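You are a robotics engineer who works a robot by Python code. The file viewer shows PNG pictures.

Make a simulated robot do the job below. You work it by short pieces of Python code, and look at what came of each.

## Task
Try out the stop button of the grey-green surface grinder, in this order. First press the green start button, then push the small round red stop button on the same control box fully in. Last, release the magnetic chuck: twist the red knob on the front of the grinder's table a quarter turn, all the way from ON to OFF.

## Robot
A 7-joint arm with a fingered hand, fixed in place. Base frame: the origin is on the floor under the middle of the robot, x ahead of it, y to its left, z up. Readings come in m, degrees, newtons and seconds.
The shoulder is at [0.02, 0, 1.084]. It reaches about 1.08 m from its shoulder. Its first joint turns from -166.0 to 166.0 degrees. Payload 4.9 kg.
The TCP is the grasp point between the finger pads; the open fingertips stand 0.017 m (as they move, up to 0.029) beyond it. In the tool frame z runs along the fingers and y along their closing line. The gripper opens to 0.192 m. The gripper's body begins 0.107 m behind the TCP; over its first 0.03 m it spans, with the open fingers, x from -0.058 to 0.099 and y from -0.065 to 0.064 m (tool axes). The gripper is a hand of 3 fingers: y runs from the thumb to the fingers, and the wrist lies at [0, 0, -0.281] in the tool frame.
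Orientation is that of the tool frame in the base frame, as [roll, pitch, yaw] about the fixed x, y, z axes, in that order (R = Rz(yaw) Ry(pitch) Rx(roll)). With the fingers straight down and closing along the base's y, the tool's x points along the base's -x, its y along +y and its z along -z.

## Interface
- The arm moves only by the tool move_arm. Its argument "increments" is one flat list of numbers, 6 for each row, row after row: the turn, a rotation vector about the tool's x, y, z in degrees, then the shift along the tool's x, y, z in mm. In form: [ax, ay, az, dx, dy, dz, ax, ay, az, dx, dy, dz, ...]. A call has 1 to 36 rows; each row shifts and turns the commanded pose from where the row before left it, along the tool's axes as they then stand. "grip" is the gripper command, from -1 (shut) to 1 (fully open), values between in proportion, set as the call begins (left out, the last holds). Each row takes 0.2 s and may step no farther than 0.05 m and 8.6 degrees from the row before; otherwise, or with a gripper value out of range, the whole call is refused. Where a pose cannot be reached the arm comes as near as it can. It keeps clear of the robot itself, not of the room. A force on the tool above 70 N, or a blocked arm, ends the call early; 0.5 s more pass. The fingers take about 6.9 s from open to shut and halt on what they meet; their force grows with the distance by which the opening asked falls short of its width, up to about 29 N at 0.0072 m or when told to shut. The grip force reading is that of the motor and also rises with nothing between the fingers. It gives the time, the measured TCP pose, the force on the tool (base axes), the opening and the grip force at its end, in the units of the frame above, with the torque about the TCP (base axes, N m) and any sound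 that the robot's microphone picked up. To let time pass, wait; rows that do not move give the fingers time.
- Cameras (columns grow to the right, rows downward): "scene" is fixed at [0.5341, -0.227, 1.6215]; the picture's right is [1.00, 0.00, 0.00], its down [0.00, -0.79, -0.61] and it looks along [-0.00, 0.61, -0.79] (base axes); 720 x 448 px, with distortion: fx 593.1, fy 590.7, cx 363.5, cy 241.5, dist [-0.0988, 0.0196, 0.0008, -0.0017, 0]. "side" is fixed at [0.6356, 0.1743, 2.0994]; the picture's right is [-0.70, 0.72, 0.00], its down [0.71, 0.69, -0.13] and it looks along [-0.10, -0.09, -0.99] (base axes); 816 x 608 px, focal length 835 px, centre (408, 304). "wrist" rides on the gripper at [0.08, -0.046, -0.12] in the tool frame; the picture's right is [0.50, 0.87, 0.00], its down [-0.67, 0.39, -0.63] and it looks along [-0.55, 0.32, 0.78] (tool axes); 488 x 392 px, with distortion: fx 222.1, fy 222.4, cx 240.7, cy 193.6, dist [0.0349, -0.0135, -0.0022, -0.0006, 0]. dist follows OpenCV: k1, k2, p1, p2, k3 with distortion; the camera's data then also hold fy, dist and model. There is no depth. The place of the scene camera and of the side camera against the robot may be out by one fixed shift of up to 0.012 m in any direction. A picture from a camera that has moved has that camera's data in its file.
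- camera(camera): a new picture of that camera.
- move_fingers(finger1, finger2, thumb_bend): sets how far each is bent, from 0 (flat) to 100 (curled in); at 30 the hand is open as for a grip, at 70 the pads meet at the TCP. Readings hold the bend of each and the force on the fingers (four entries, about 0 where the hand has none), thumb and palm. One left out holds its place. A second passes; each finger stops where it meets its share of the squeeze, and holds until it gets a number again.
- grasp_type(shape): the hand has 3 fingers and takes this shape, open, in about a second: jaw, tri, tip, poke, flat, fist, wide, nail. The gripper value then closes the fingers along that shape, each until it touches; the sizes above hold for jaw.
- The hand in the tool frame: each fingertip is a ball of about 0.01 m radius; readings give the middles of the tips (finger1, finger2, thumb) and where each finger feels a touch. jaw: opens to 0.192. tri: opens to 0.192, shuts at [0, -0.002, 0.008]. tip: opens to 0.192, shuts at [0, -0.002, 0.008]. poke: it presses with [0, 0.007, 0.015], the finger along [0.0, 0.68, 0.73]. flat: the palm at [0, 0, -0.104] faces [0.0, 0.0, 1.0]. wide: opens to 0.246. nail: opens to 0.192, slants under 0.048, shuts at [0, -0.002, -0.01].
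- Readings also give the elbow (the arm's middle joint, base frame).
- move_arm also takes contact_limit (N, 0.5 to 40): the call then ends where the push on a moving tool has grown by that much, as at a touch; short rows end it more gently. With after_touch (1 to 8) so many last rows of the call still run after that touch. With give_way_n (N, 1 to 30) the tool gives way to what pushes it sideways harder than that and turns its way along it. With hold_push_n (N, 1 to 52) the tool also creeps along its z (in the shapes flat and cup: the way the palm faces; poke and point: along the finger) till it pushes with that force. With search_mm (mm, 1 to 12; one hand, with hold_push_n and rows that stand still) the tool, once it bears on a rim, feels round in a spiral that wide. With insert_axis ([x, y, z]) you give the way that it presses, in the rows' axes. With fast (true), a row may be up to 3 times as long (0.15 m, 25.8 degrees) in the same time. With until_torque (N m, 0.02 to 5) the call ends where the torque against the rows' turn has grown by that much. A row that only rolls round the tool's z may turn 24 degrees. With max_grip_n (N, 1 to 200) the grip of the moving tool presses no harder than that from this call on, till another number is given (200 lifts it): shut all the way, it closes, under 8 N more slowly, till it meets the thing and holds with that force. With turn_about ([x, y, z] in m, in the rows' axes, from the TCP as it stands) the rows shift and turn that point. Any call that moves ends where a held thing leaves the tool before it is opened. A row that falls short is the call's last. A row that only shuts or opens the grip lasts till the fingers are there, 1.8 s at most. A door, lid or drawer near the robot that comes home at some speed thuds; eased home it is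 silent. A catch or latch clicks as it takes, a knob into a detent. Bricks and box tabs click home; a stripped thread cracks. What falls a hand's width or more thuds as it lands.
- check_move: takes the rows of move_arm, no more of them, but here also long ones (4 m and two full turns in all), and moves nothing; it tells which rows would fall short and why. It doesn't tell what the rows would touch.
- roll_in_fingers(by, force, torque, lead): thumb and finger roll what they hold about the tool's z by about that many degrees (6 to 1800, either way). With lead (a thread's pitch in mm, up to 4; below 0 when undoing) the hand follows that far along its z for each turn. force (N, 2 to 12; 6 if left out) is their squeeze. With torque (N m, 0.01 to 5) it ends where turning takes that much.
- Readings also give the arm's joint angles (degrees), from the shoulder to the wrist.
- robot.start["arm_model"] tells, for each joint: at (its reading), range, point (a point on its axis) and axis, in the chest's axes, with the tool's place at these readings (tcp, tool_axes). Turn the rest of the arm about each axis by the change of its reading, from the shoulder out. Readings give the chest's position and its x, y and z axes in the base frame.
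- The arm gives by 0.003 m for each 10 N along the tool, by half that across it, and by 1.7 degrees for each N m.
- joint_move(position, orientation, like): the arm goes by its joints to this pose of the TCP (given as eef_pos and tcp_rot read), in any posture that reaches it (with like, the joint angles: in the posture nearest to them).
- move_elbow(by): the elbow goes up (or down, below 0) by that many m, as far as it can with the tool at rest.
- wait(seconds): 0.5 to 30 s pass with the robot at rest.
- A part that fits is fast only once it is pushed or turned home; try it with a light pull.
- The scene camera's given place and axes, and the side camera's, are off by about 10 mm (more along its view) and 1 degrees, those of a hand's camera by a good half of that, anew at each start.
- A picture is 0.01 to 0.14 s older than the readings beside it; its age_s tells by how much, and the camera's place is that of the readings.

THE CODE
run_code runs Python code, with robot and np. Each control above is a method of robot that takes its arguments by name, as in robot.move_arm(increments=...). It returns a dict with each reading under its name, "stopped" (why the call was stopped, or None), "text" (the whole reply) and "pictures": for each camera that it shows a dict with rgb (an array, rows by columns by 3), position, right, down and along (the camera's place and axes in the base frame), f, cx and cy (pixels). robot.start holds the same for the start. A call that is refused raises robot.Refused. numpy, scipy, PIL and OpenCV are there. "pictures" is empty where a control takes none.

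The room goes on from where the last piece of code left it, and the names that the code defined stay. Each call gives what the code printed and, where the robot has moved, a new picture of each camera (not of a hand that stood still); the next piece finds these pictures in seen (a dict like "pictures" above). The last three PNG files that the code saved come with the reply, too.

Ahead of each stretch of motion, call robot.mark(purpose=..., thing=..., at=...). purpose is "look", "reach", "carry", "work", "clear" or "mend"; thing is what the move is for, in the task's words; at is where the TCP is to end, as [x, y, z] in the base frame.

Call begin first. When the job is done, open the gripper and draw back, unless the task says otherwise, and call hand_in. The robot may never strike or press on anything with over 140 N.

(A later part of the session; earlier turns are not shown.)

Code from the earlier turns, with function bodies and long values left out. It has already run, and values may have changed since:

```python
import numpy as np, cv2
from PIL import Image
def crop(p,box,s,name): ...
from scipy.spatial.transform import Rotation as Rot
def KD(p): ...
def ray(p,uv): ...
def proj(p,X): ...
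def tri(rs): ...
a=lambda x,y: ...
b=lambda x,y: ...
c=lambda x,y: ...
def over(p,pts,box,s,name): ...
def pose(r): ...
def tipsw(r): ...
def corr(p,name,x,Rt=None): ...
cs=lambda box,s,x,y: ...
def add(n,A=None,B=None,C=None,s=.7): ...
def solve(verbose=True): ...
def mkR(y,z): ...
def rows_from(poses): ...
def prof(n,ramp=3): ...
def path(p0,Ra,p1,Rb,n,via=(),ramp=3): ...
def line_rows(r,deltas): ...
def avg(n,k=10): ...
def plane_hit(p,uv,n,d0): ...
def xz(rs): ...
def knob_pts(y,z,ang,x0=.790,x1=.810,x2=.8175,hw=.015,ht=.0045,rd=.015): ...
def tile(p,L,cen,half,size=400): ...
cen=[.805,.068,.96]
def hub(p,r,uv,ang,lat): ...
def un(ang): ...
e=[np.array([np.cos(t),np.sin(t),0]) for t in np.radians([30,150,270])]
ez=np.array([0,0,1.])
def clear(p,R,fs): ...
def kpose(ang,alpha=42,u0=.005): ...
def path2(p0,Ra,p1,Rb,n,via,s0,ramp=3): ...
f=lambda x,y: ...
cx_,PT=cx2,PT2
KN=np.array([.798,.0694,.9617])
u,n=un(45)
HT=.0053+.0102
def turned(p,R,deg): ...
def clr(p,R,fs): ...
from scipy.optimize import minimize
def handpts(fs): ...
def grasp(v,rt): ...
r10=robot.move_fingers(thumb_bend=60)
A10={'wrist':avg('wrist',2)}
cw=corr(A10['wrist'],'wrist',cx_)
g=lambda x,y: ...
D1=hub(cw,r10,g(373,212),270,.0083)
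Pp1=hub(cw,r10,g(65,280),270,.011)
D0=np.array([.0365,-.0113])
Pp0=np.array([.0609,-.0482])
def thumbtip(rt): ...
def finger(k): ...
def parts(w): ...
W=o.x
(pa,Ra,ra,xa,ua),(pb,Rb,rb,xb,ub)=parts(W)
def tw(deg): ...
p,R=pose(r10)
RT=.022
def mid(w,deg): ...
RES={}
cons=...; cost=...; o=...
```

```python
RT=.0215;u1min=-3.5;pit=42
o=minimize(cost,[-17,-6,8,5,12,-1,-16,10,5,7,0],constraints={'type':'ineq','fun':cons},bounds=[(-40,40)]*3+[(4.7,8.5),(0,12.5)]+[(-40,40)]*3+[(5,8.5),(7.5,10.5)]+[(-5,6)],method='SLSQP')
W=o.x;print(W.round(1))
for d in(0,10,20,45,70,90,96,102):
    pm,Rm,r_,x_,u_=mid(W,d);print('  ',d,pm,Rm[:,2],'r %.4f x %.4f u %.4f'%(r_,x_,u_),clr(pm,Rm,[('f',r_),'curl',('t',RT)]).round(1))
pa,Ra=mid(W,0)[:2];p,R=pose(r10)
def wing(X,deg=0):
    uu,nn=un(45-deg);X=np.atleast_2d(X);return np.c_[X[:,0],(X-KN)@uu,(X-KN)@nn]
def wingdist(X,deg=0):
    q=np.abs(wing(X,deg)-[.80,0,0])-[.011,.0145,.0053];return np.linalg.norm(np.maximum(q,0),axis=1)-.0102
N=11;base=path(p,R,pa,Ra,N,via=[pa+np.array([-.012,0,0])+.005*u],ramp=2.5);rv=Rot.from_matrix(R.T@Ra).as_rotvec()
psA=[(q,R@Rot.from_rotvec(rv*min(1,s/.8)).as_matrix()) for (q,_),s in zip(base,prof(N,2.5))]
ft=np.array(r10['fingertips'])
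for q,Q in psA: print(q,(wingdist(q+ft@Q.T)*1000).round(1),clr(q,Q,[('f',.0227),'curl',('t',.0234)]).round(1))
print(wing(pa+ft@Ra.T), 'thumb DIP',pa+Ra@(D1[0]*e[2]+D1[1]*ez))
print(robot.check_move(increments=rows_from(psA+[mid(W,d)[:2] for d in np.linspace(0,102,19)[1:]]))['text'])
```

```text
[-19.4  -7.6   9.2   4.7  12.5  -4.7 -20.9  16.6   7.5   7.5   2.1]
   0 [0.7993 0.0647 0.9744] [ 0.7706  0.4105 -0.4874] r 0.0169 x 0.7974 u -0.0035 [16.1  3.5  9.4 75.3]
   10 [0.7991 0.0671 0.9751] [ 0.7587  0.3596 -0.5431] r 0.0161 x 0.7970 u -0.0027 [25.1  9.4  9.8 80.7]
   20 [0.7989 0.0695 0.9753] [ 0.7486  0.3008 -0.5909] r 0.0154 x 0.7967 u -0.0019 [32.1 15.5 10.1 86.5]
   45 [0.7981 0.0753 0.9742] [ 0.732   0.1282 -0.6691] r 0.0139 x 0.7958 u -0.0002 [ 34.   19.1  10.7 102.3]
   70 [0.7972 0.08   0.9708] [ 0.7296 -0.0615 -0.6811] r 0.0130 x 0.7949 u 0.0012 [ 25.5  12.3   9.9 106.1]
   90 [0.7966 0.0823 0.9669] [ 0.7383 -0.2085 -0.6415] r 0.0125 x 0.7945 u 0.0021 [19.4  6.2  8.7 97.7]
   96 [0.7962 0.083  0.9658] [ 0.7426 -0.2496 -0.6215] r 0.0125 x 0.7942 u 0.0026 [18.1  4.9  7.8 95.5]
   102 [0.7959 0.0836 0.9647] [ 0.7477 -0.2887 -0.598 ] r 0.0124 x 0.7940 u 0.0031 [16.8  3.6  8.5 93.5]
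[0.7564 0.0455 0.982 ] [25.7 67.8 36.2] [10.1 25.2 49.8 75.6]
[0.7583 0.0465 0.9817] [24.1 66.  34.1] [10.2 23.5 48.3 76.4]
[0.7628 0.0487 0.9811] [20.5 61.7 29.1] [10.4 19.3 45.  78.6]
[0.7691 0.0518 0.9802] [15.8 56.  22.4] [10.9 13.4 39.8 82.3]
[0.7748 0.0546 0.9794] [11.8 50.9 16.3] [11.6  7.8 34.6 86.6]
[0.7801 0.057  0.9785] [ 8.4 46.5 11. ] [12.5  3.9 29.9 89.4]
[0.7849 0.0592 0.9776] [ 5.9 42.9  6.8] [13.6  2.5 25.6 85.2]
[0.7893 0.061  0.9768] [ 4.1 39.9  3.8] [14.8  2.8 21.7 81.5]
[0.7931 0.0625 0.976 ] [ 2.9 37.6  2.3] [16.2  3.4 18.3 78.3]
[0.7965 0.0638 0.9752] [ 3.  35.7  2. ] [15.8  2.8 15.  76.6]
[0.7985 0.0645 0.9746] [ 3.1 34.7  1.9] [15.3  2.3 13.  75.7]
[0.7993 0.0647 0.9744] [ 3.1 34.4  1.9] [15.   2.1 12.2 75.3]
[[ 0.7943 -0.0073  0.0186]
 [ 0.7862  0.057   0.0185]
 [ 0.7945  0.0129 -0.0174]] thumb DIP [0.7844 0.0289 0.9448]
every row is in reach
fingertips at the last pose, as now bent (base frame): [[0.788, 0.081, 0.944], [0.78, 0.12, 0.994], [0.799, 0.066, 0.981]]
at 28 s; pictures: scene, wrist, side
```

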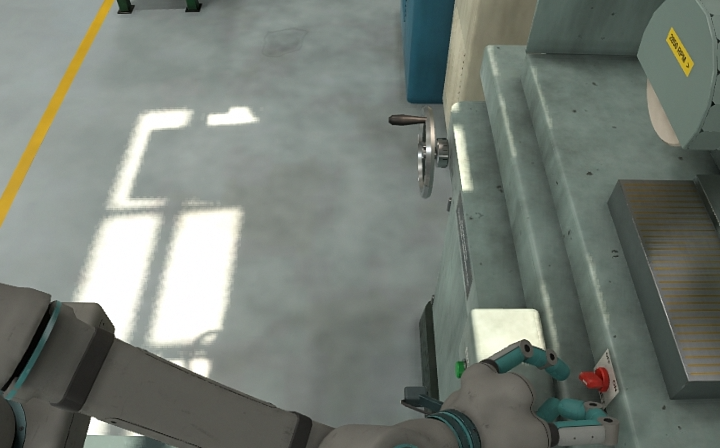

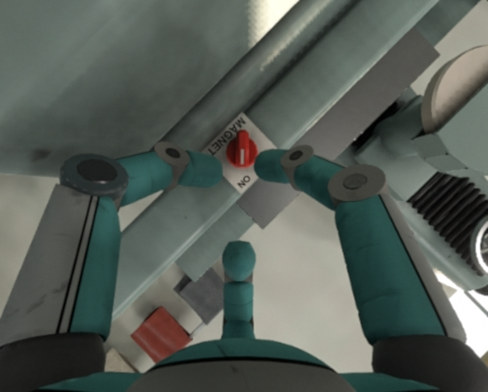

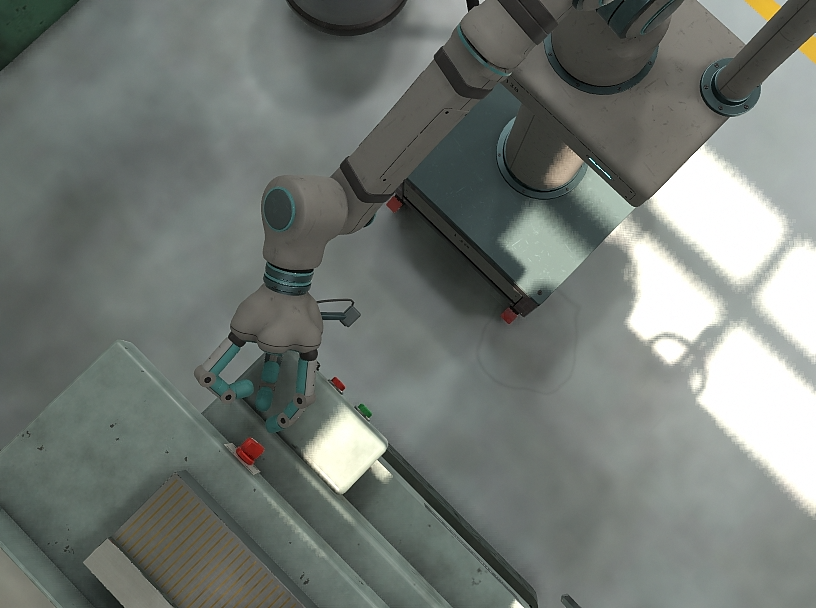

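```python
N=12;base=path(p,R,pa,Ra,N,via=[pa+np.array([-.012,0,0.002])+.006*u],ramp=2.5)
psA=[(q,R@Rot.from_rotvec(rv*min(1,s/.68)).as_matrix()) for (q,_),s in zip(base,prof(N,2.5))]
robot.mark(purpose="reach",thing="red knob of the magnetic chuck",at=[float(v) for v in pa])
r11=robot.move_arm(increments=rows_from(psA),contact_limit=4,max_grip_n=12);print(pa,Rot.from_matrix(Ra).as_euler('xyz',degrees=True));print(r11['text'])
print(wing(tipsw(r11)))
def look(r,deg):
    A={k:avg(k,2) for k in('scene','side','wrist')}
    L=knob_pts(KN[1],KN[2],45-deg,x0=.789,x1=.810,x2=.817,hw=.0145,ht=.0053,rd=.0145)
    Image.fromarray(np.hstack([tile(corr(A['wrist'],'wrist',cx_),L,cen,60,640),tile(corr(A['wrist'],'wrist',cx_),[],cen,60,640)])).save('a.png')
    Image.fromarray(np.hstack([tile(corr(A['scene'],'scene',cx_),[],cen,60,600),tile(corr(A['side'],'side',cx_),[],cen,60,600)])).save('b.png')
    return A
A11=look(r11,0)
```

```text
[0.7993 0.0647 0.9744] [123.138   26.9199 134.5115]
time: 30.6
eef_pos: [0.7999, 0.0658, 0.973]
tcp_rot: [123.1, 27.1, 134.6]
wrist_force: [-0.1, 0.0, -0.4]
wrist_torque: [0.03, 0.03, 0.02]
grip_width: 0.0255
grasp_force: 0.0
shape: fingers
bend: [65.0, 77.0, 61.0]
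finger forces: [0.0, 0.0, 0.0, 0.1, 0.0, 0.1]
fingertips: [[0.0199, 0.0109, 0.0079], [-0.0245, 0.014, -0.0392], [-0.0007, -0.0232, -0.0041]]
joint angles: [4.2, -6.3, 78.5, 55.0, -82.7, -28.0, 33.3]
elbow: [0.1854, -0.0108, 1.2799]
joints allow a turn about the tool's z of: [160.0, -220.0]
chest position: [0.0, -0.0006, 1.084]
chest axes: [[1.0, -0.0004, -0.0001], [0.0004, 1.0, 0.0], [0.0001, 0.0, 1.0]]
[[ 0.7949 -0.0091  0.0183]
 [ 0.7867  0.0552  0.0183]
 [ 0.7944  0.0122 -0.0174]]
at 31 s; pictures: scene, wrist, side, a.png, b.png
```

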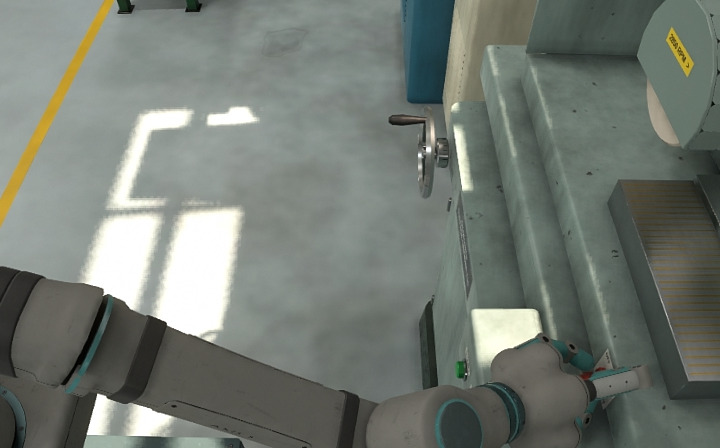

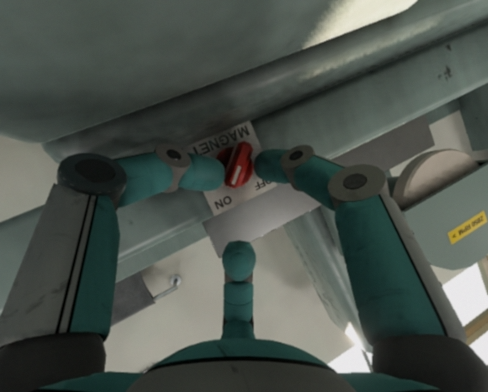

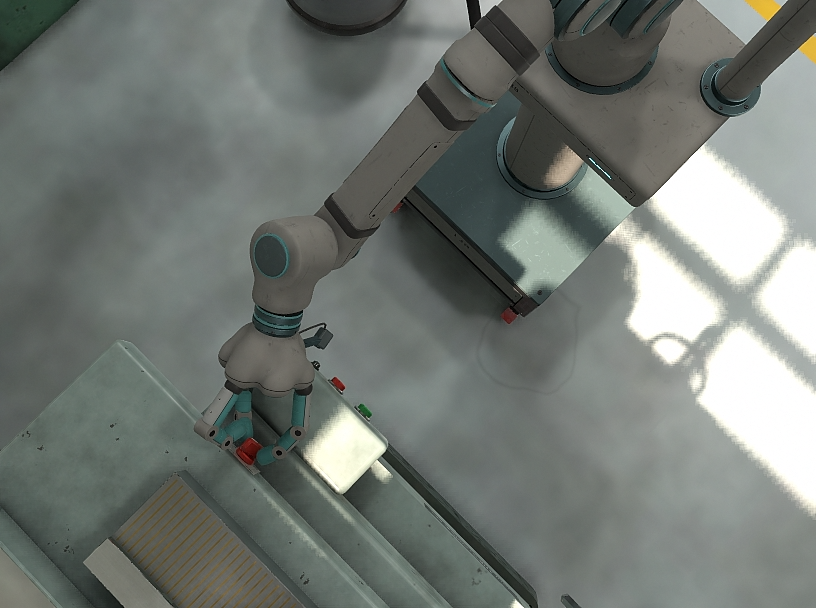

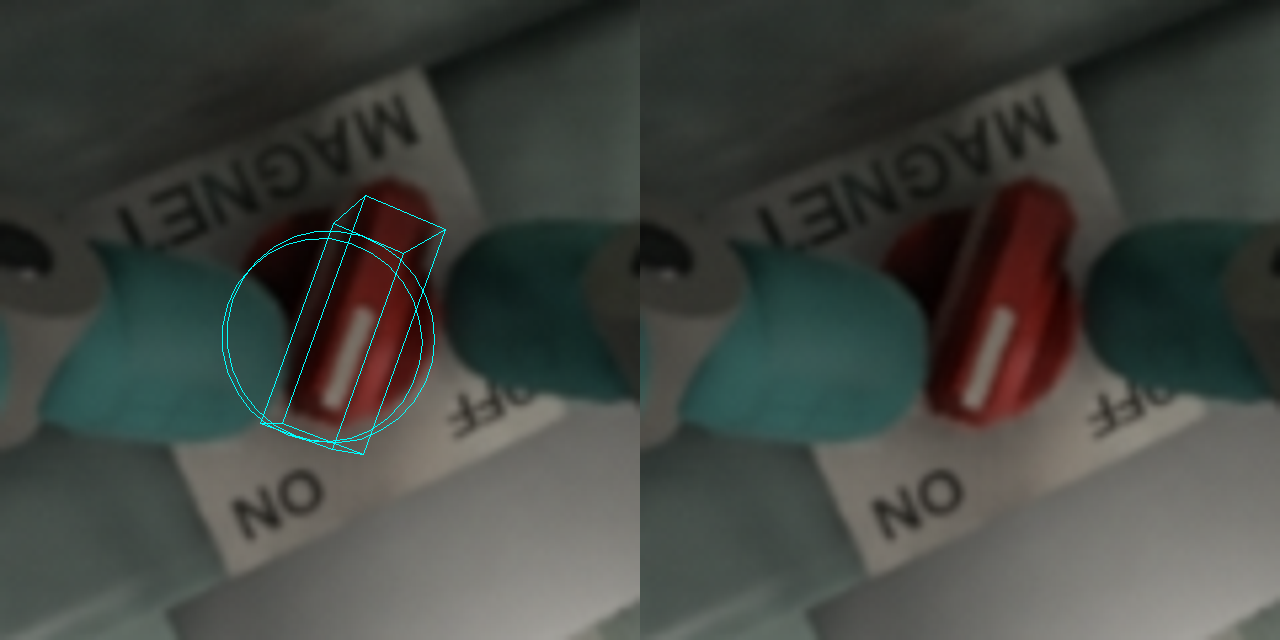

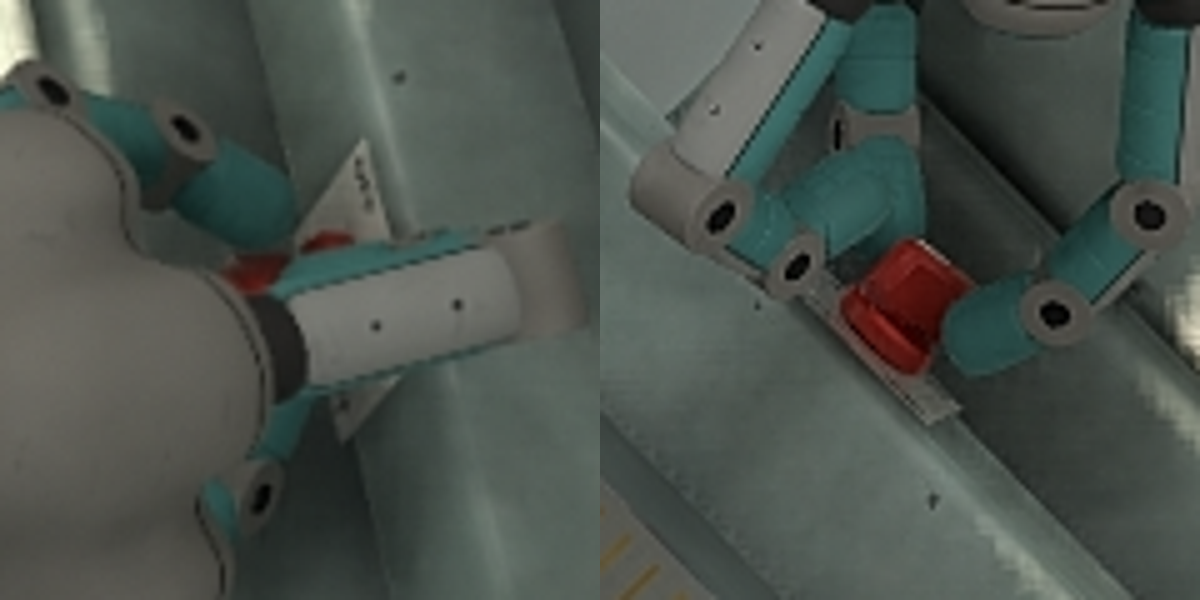

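```python
def white(Aw,show=False):
    c_=corr(Aw,'wrist',cx_);im=Aw['rgb'].astype(float)
    gy,gz=np.meshgrid(np.linspace(.03,-.03,241),np.linspace(.03,-.03,241))
    X=np.c_[np.full(gy.size,.789),KN[1]+gy.ravel(),KN[2]+gz.ravel()]
    uv=proj(c_,X).reshape(241,241,2).astype(np.float32)
    return cv2.remap(Aw['rgb'],uv[...,0],uv[...,1],cv2.INTER_CUBIC)
r12=robot.move_fingers(finger1=70,thumb_bend=63);print(r12['text']);print(wing(tipsw(r12)))
A12=look(r12,0)
Image.fromarray(np.hstack([white(x['wrist']) for x in(A10,A11,A12)])).resize((1446,482),Image.BICUBIC).save('c.png')
```

```text
time: 31.9
eef_pos: [0.8003, 0.0656, 0.9725]
tcp_rot: [123.1, 27.1, 134.6]
wrist_force: [0.2, -0.3, 0.5]
mean force: [-0.56, -2.55, -0.47]
wrist_torque: [-0.01, 0.02, -0.02]
grip_width: 0.0159
grasp_force: 0.8
shape: fingers
bend: [67.0, 77.0, 63.0]
finger forces: [0.7, 0.0, 0.0, 0.0, 0.9, 0.1]
fingertips: [[0.0129, 0.0069, 0.009], [-0.0245, 0.014, -0.0392], [0.0003, -0.0174, -0.0046]]
touch: [[0.0103, -0.001, 0.0095], -, [0.0032, -0.0101, -0.0031]]
joint angles: [4.2, -6.1, 78.4, 55.0, -82.8, -28.0, 33.3]
elbow: [0.1878, -0.0118, 1.2829]
chest position: [0.0, -0.0006, 1.084]
chest axes: [[1.0, -0.0004, 0.0], [0.0004, 1.0, 0.0], [0.0, 0.0, 1.0]]
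[[ 0.8    -0.0049  0.0129]
 [ 0.7871  0.055   0.0178]
 [ 0.7945  0.0119 -0.012 ]]
at 32 s; pictures: scene, wrist, side, a.png, b.png, c.png
```

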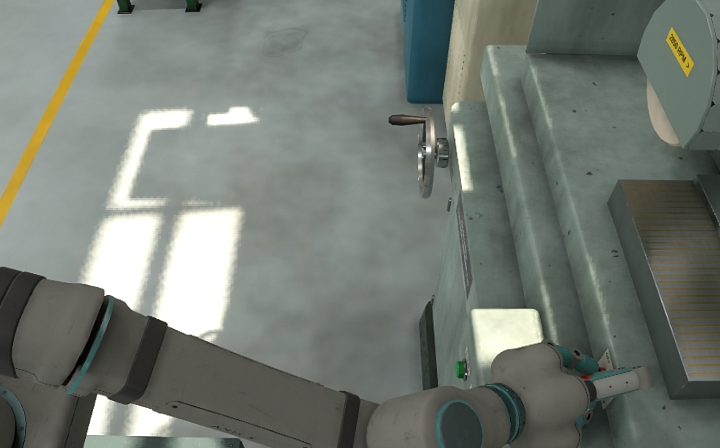

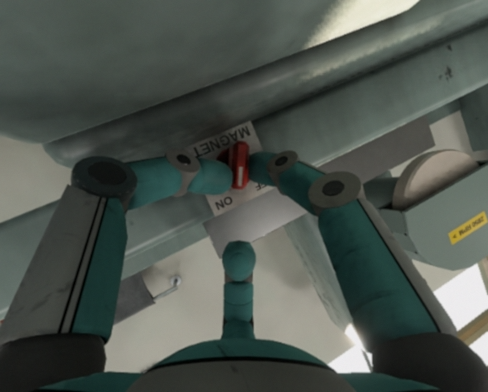

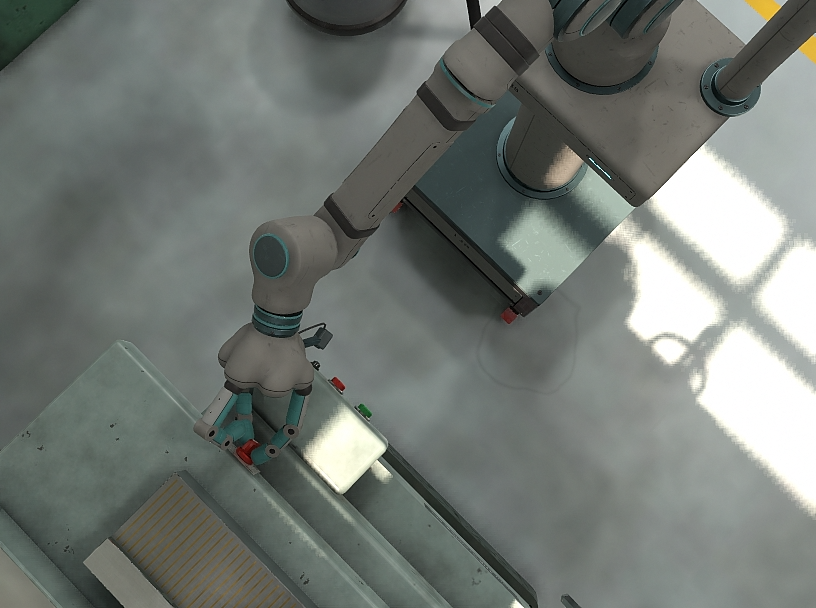

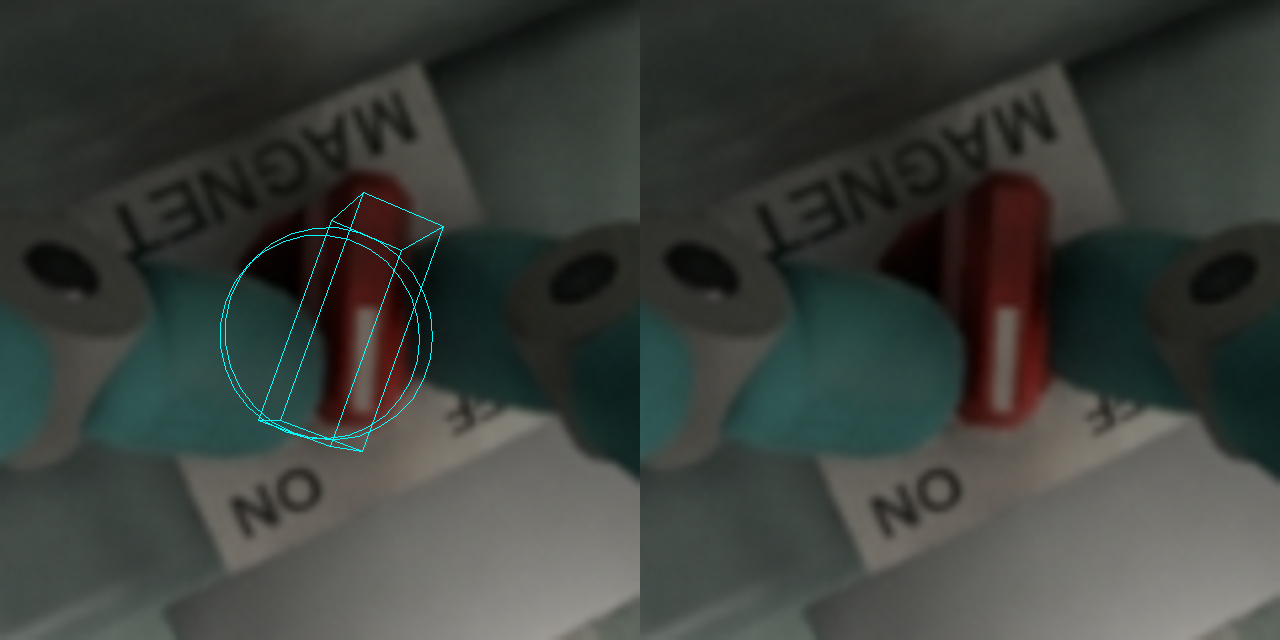

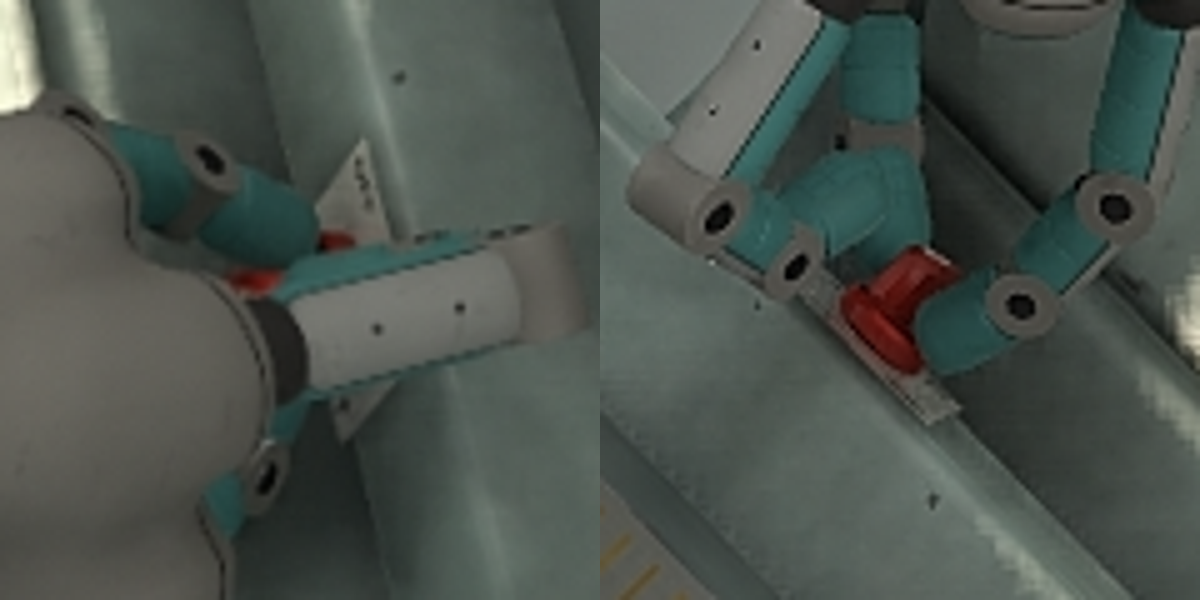

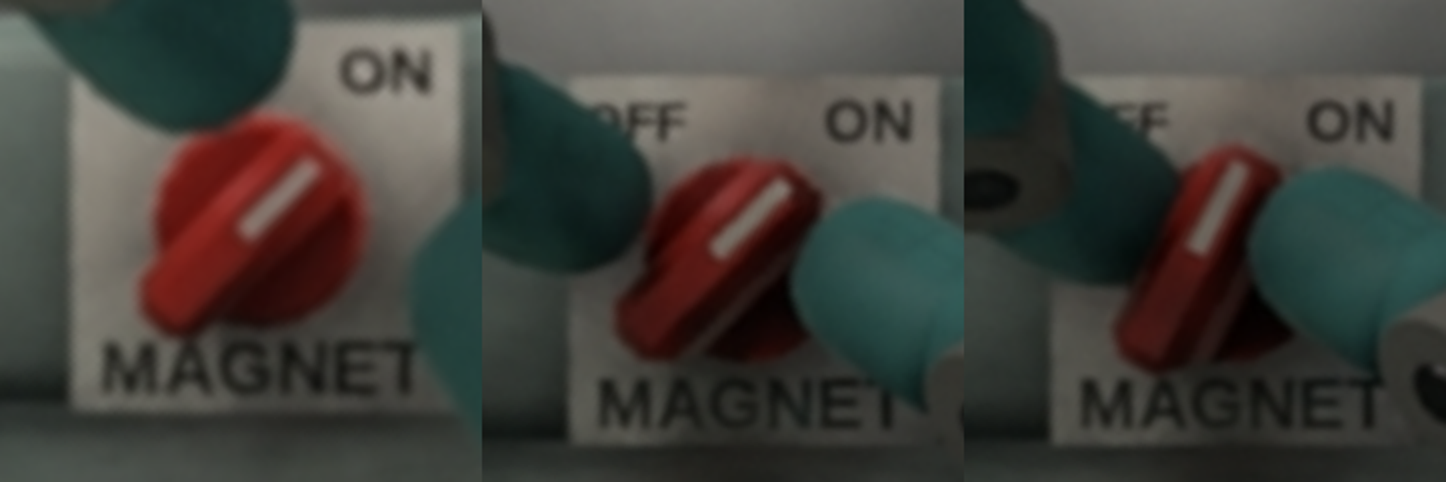

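```python
KA=np.array([.797,.0706,.9603])
p,R=pose(r12);ft=np.array(r12['fingertips']);m=(ft[0]+ft[2])/2;M0=p+R@m
u0,n0=un(27.5);mu,mn=(M0-KA)@u0,(M0-KA)@n0;print(M0,mu,mn)
rvT=np.radians([-73,0,13])
def twist(s):
    uu,nn=un(27.5-72.5*s);Q=Rot.from_rotvec(rvT*s).as_matrix()@R;s1=min(s,1)
    M=np.array([M0[0]-.0007*s1,KA[1],KA[2]])+(mu+(.005-mu)*s1)*uu+mn*nn
    return M-Q@m,Q
for s in(0,.25,.5,.75,1,1.08):
    q,Q=twist(s);uu,nn=un(27.5-72.5*s);T=q+ft[[0,2]]@Q.T
    print(s,q,Q[:,2],clr(q,Q,[('f',.0146),'curl',('t',.0174)]).round(1),clr(q,Q,[('f',.021),'curl',('t',.022)]).round(1),np.c_[T[:,0],(T-KA)@uu,(T-KA)@nn].ravel())
psT=[twist(1.05*s) for s in prof(18,3)]
print(robot.check_move(increments=rows_from(psT))['text'])
```

```text
[0.7972 0.0672 0.9645] 0.00528087212152887 -0.0010297531727797868
0 [0.8003 0.0656 0.9725] [ 0.7712  0.4111 -0.4861] [16.4  4.6  7.4 72.9] [13.9  1.2 10.4 72.9] [ 0.8     0.001   0.0134  0.7945  0.0095 -0.0154]
0.25 [0.8001 0.0698 0.9734] [ 0.7514  0.2806 -0.5973] [33.6 16.8  8.4 85.1] [31.7 14.6 10.3 85.1] [ 0.799   0.0009  0.0135  0.7951  0.0095 -0.0156]
0.5 [0.7998 0.0741 0.9728] [ 0.7399  0.1209 -0.6618] [32.4 17.5  8.8 99. ] [29.  14.2  9.4 99. ] [ 0.798   0.0008  0.0136  0.7958  0.0095 -0.0156]
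0.75 [0.7994 0.078  0.971 ] [ 0.7379 -0.0512 -0.673 ] [ 24.9  11.7   8.3 107.2] [ 20.5   7.3   8.6 103.3] [ 0.7971  0.0007  0.0136  0.7963  0.0094 -0.0157]
1 [0.7988 0.081  0.9681] [ 0.7456 -0.2181 -0.6297] [18.5  5.3  7.9 98. ] [13.6  0.5  7.9 93.7] [ 0.7964  0.0006  0.0136  0.7967  0.0094 -0.0157]
1.08 [0.7987 0.0818 0.967 ] [ 0.75   -0.2675 -0.6049] [16.8  3.6  5.2 95.4] [11.9 -1.1  5.2 91. ] [ 0.7963  0.0006  0.0136  0.7968  0.0094 -0.0157]
every row is in reach
fingertips at the last pose, as now bent (base frame): [[0.797, 0.08, 0.952], [0.784, 0.113, 1.002], [0.797, 0.068, 0.98]]
at 32 s; pictures: scene, wrist, side
```

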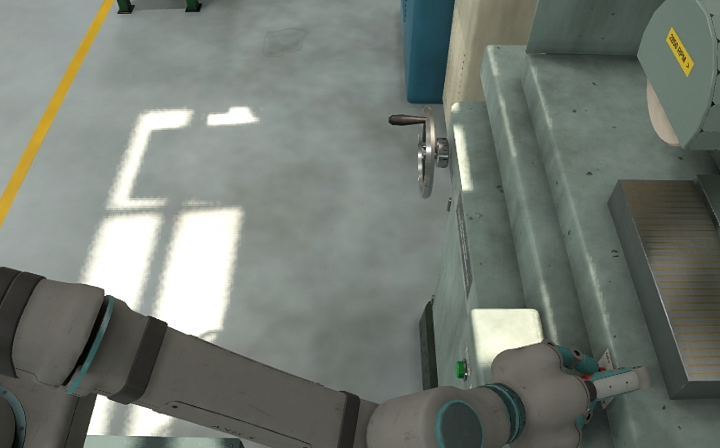

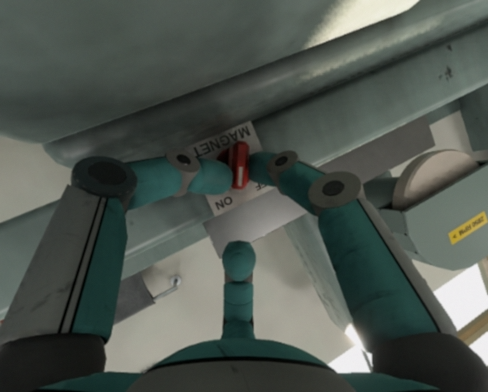

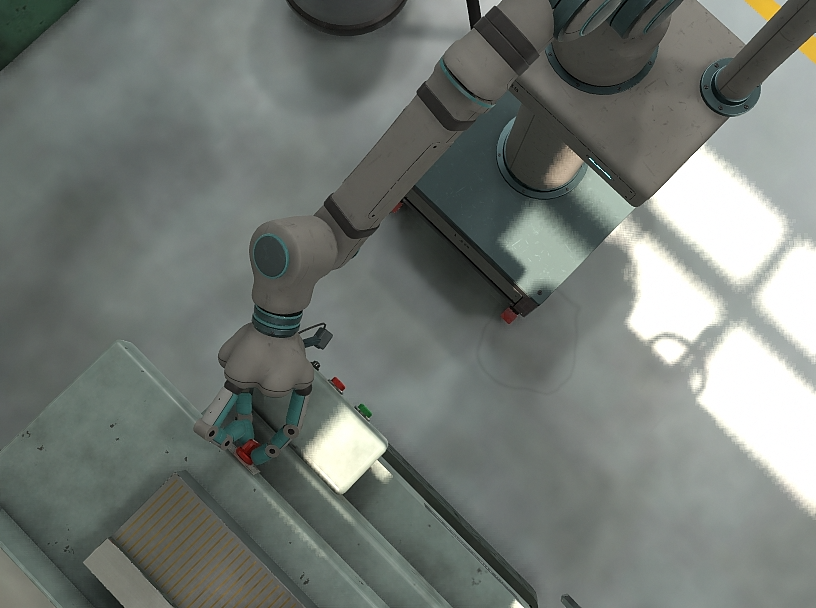

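```python
psT=[twist(1.05*s) for s in prof(24,3)]
robot.mark(purpose="work",thing="red knob of the magnetic chuck",at=[float(v) for v in psT[-1][0]])
r13=robot.move_arm(increments=rows_from(psT),contact_limit=16)
print(psT[-1][0],Rot.from_matrix(psT[-1][1]).as_euler('xyz',degrees=True));print(r13['text'])
A13=look(r13,90)
Image.fromarray(np.hstack([white(x['wrist']) for x in(A11,A13)])).resize((1446,723),Image.BICUBIC).save('c.png')
```

```text
[0.7987 0.0815 0.9674] [-142.482    39.1807 -147.8715]
time: 37.2
eef_pos: [0.7994, 0.0813, 0.9698]
tcp_rot: [-142.8, 38.9, -148.1]
wrist_force: [3.9, 1.2, -1.0]
wrist_torque: [0.03, -0.01, 0.03]
grip_width: 0.0129
grasp_force: 5.0
shape: fingers
bend: [69.0, 77.0, 63.0]
finger forces: [5.8, 0.0, 0.1, 0.0, 4.2, 0.0]
fingertips: [[0.0089, 0.0066, 0.0078], [-0.0245, 0.014, -0.0392], [-0.0004, -0.0171, -0.003]]
touch: [[0.0088, 0.0004, 0.006], -, [0.0015, -0.0093, -0.0024]]
joint angles: [-14.1, 34.6, -7.1, 109.0, -97.0, 25.2, -7.4]
elbow: [0.2333, 0.0518, 1.3745]
joints allow a turn about the tool's z of: [180.0, -160.0]
chest position: [0.0001, -0.0005, 1.084]
chest axes: [[1.0, -0.0004, -0.0002], [0.0004, 1.0, -0.0001], [0.0002, 0.0001, 1.0]]
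at 37 s; pictures: scene, wrist, side, a.png, b.png, c.png
```

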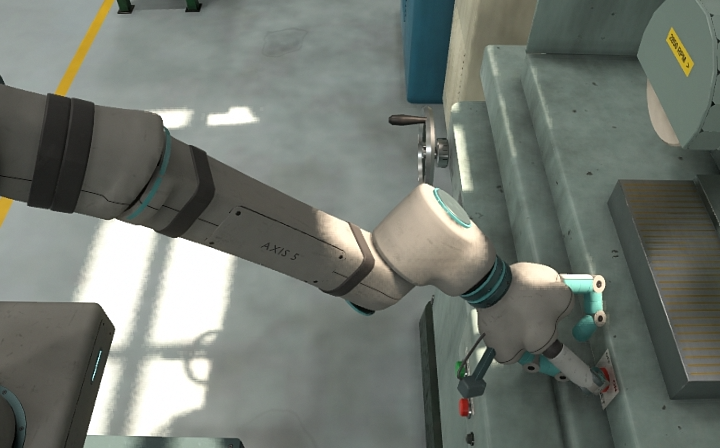

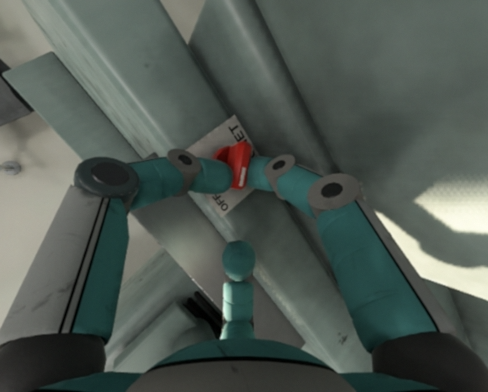

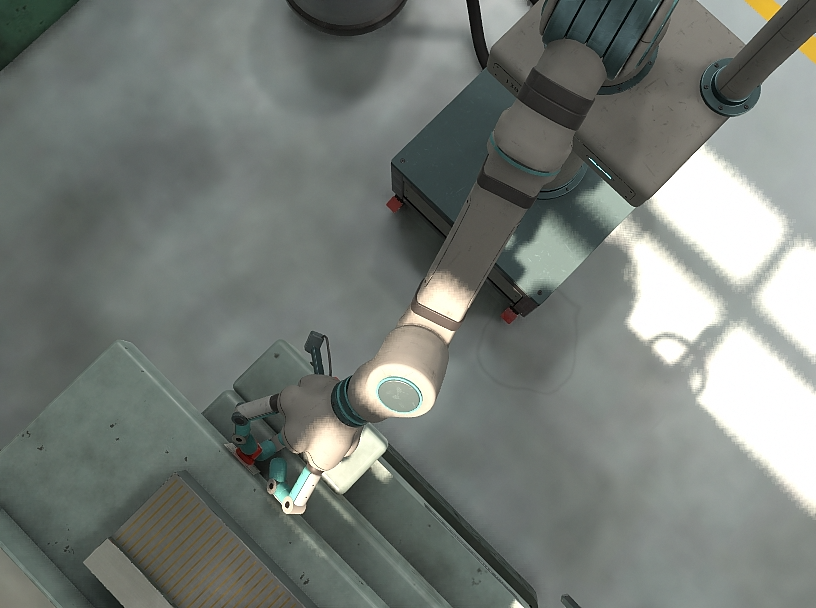

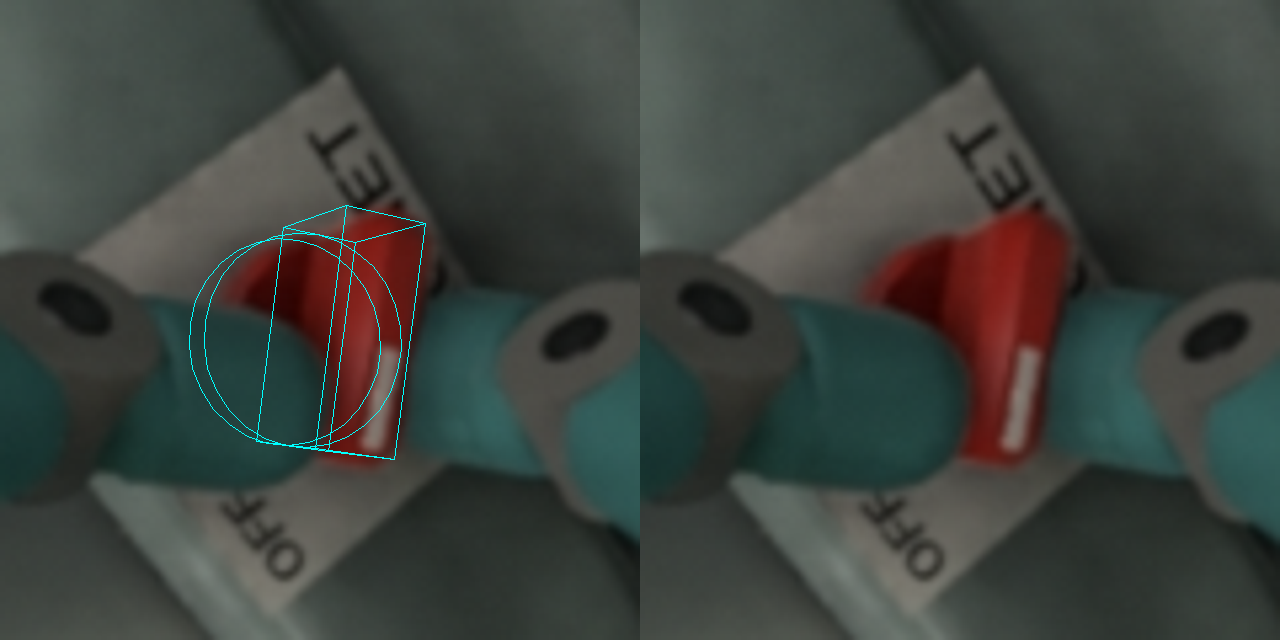

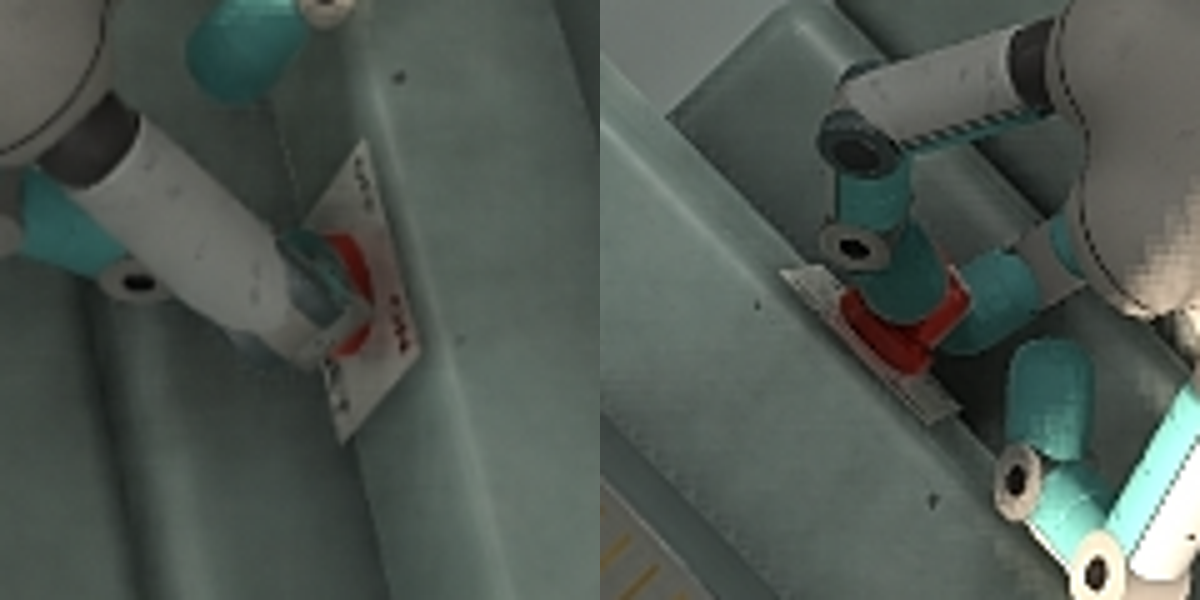

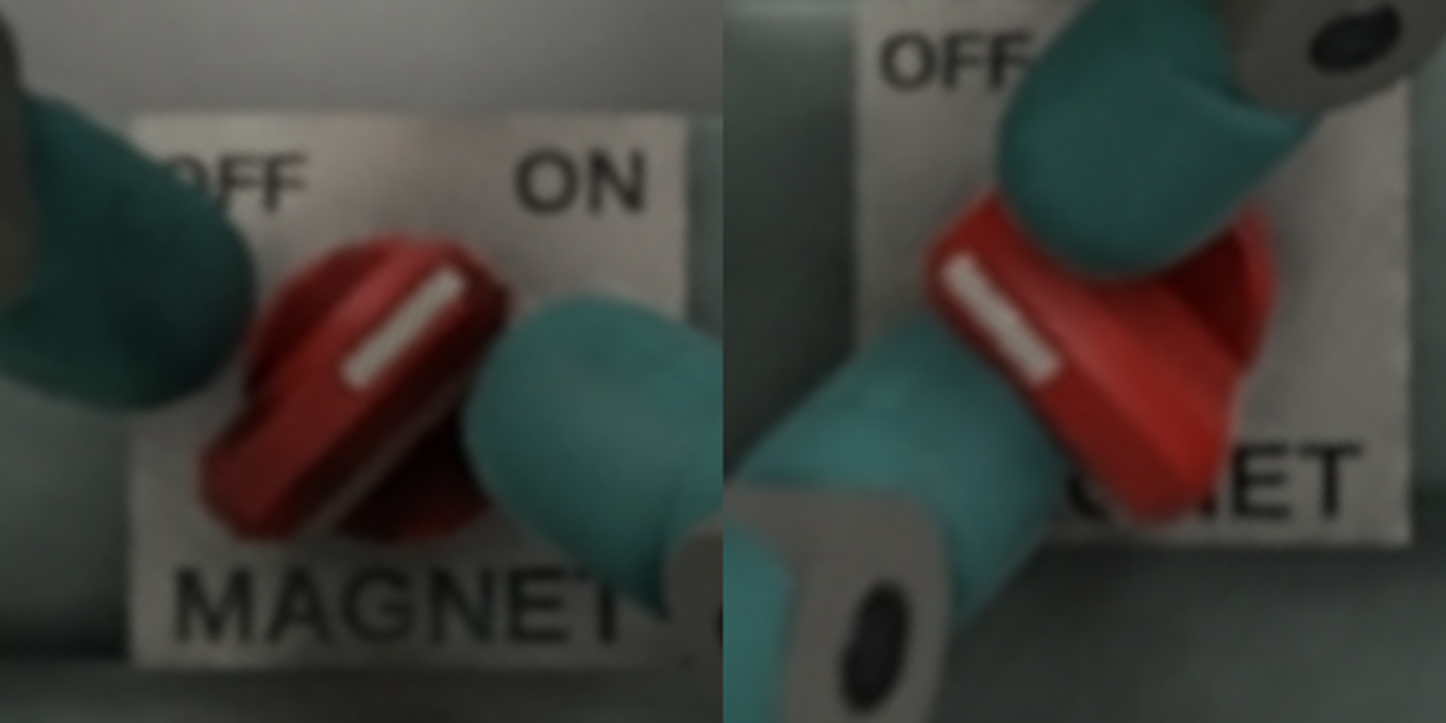

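```python
def pointer(Aw):
    im=white(Aw).astype(float);gch=im[...,1];yy,xx=np.mgrid[:241,:241]
    red=(im[...,0]>1.8*im[...,1]).astype(np.uint8)
    n_,lab,st,_=cv2.connectedComponentsWithStats(red);red=(lab==1+st[1:,4].argmax()).astype(np.uint8)
    hull=np.zeros_like(red);cv2.fillConvexPoly(hull,cv2.convexHull(cv2.findNonZero(red)),1)
    ok=(cv2.erode(hull,np.ones((3,3),np.uint8))>0)&(im[...,0]>=im[...,1])
    top=gch[ok].max();msk=(ok&(gch>.62*top)).astype(np.uint8)
    n_,lab,st,_=cv2.connectedComponentsWithStats(msk);k_=lab==1+st[1:,4].argmax()
    w=gch[k_]-.55*top;P=np.c_[xx[k_],-yy[k_]];C=np.cov(P.T,aweights=w);v=np.linalg.eigh(C)[1][:,1];v=v*np.sign(v[1])
    return round(float(np.degrees(np.arctan2(v[0],v[1]))),1),int(k_.sum())
print([pointer(x['wrist']) for x in(A10,A11,A12,A13)])
p,R=pose(r13);ft=np.array(r13['fingertips']);m=(ft[0]+ft[2])/2;M0=p+R@m
KB=np.array([.797,.0715,.9605])
a0=pointer(A13['wrist'])[0];u0,n0=un(a0);mu,mn=(M0-KB)@u0,(M0-KB)@n0;print(M0,mu,mn)
def twist2(s,rv,deg=11):
    uu,nn=un(a0-deg*s);Q=Rot.from_rotvec(np.radians(rv)*s).as_matrix()@R
    return np.array([M0[0],KB[1],KB[2]])+mu*uu+mn*nn-Q@m,Q
for rv in([0,0,0],[-12,0,0],[-12,0,3],[-12,-2,4],[-12,-3,5]):
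    q,Q=twist2(1,rv,9 if rv[0] else 0);print(rv,q,clear(q,Q,[('f',.011),'curl',('t',.0171)]),clr(q,Q,[('f',.017),'curl',('t',.0171)]))
```

```text
[(45.5, 521), (45.4, 454), (27.9, 488), (-41.5, 493)]
[0.7989 0.0744 0.9681] 0.007591515738070555 -0.0029095999419236607
[0, 0, 0] [0.7994 0.0813 0.9698] {'box': (22.9, 'f0l1'), 'saddle': (9.6, 'f0l1'), 'table': (6.7, 'f1l1'), 'btn': (101.5, 'f0l0')} [18.1724  4.9724  6.7375 97.4282]
[-12, 0, 0] [0.7994 0.0827 0.9678] {'box': (20.2, 'f0l1'), 'saddle': (6.9, 'f0l1'), 'table': (2.5, 'f1l1'), 'btn': (97.3, 'f0l0')} [15.4764  2.2764  2.4551 93.1501]
[-12, 0, 3] [0.799  0.0827 0.9678] {'box': (20.3, 'f0l1'), 'saddle': (7.0, 'f0l1'), 'table': (5.6, 'f1l1'), 'btn': (97.0, 'f0l0')} [15.6407  2.4407  5.6155 92.8826]
[-12, -2, 4] [0.7989 0.0827 0.9678] {'box': (19.4, 'f0l1'), 'saddle': (6.2, 'f0l1'), 'table': (7.1, 'f2l2'), 'btn': (95.3, 'f0l0')} [14.6591  1.4591  7.0593 91.1165]
[-12, -3, 5] [0.7987 0.0827 0.9678] {'box': (19.0, 'f0l0'), 'saddle': (5.7, 'f0l1'), 'table': (7.2, 'f2l2'), 'btn': (94.4, 'f0l0')} [14.2011  1.0011  7.1519 90.2359]
at 37 s; pictures: none, as the robot has not moved
```

```python
ps2=[twist2(s,[-9,0,2],8) for s in prof(6,2)]
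robot.mark(purpose="work",thing="red knob of the magnetic chuck",at=[float(v) for v in ps2[-1][0]])
r14=robot.move_arm(increments=rows_from(ps2),contact_limit=12,until_torque=0.25)
print(r14['text'])
A14=look(r14,90);print(pointer(A14['wrist']))
Image.fromarray(np.hstack([white(x['wrist']) for x in(A13,A14)])).resize((1446,723),Image.BICUBIC).save('c.png')
```

```text
time: 38.9
eef_pos: [0.7981, 0.081, 0.9673]
tcp_rot: [-133.6, 33.8, -140.8]
wrist_force: [2.9, 0.6, -0.6]
wrist_torque: [0.06, -0.03, 0.03]
grip_width: 0.013
grasp_force: 5.6
shape: fingers
bend: [69.0, 77.0, 63.0]
finger forces: [6.3, 0.0, 0.0, 0.0, 5.5, 0.0]
fingertips: [[0.0089, 0.0066, 0.0078], [-0.0245, 0.014, -0.0392], [-0.0004, -0.0171, -0.003]]
touch: [[0.009, -0.0005, 0.0069], -, [-0.0001, -0.0091, -0.002]]
joint angles: [-15.8, 35.8, -6.4, 108.5, -100.0, 31.4, -10.9]
elbow: [0.2401, 0.0615, 1.3702]
joints allow a turn about the tool's z of: [180.0, -160.0]
chest position: [0.0001, -0.0005, 1.084]
chest axes: [[1.0, -0.0004, -0.0002], [0.0004, 1.0, -0.0001], [0.0002, 0.0001, 1.0]]
heard: click
(-45.0, 512)
at 39 s; pictures: scene, wrist, side, a.png, b.png, c.png
```

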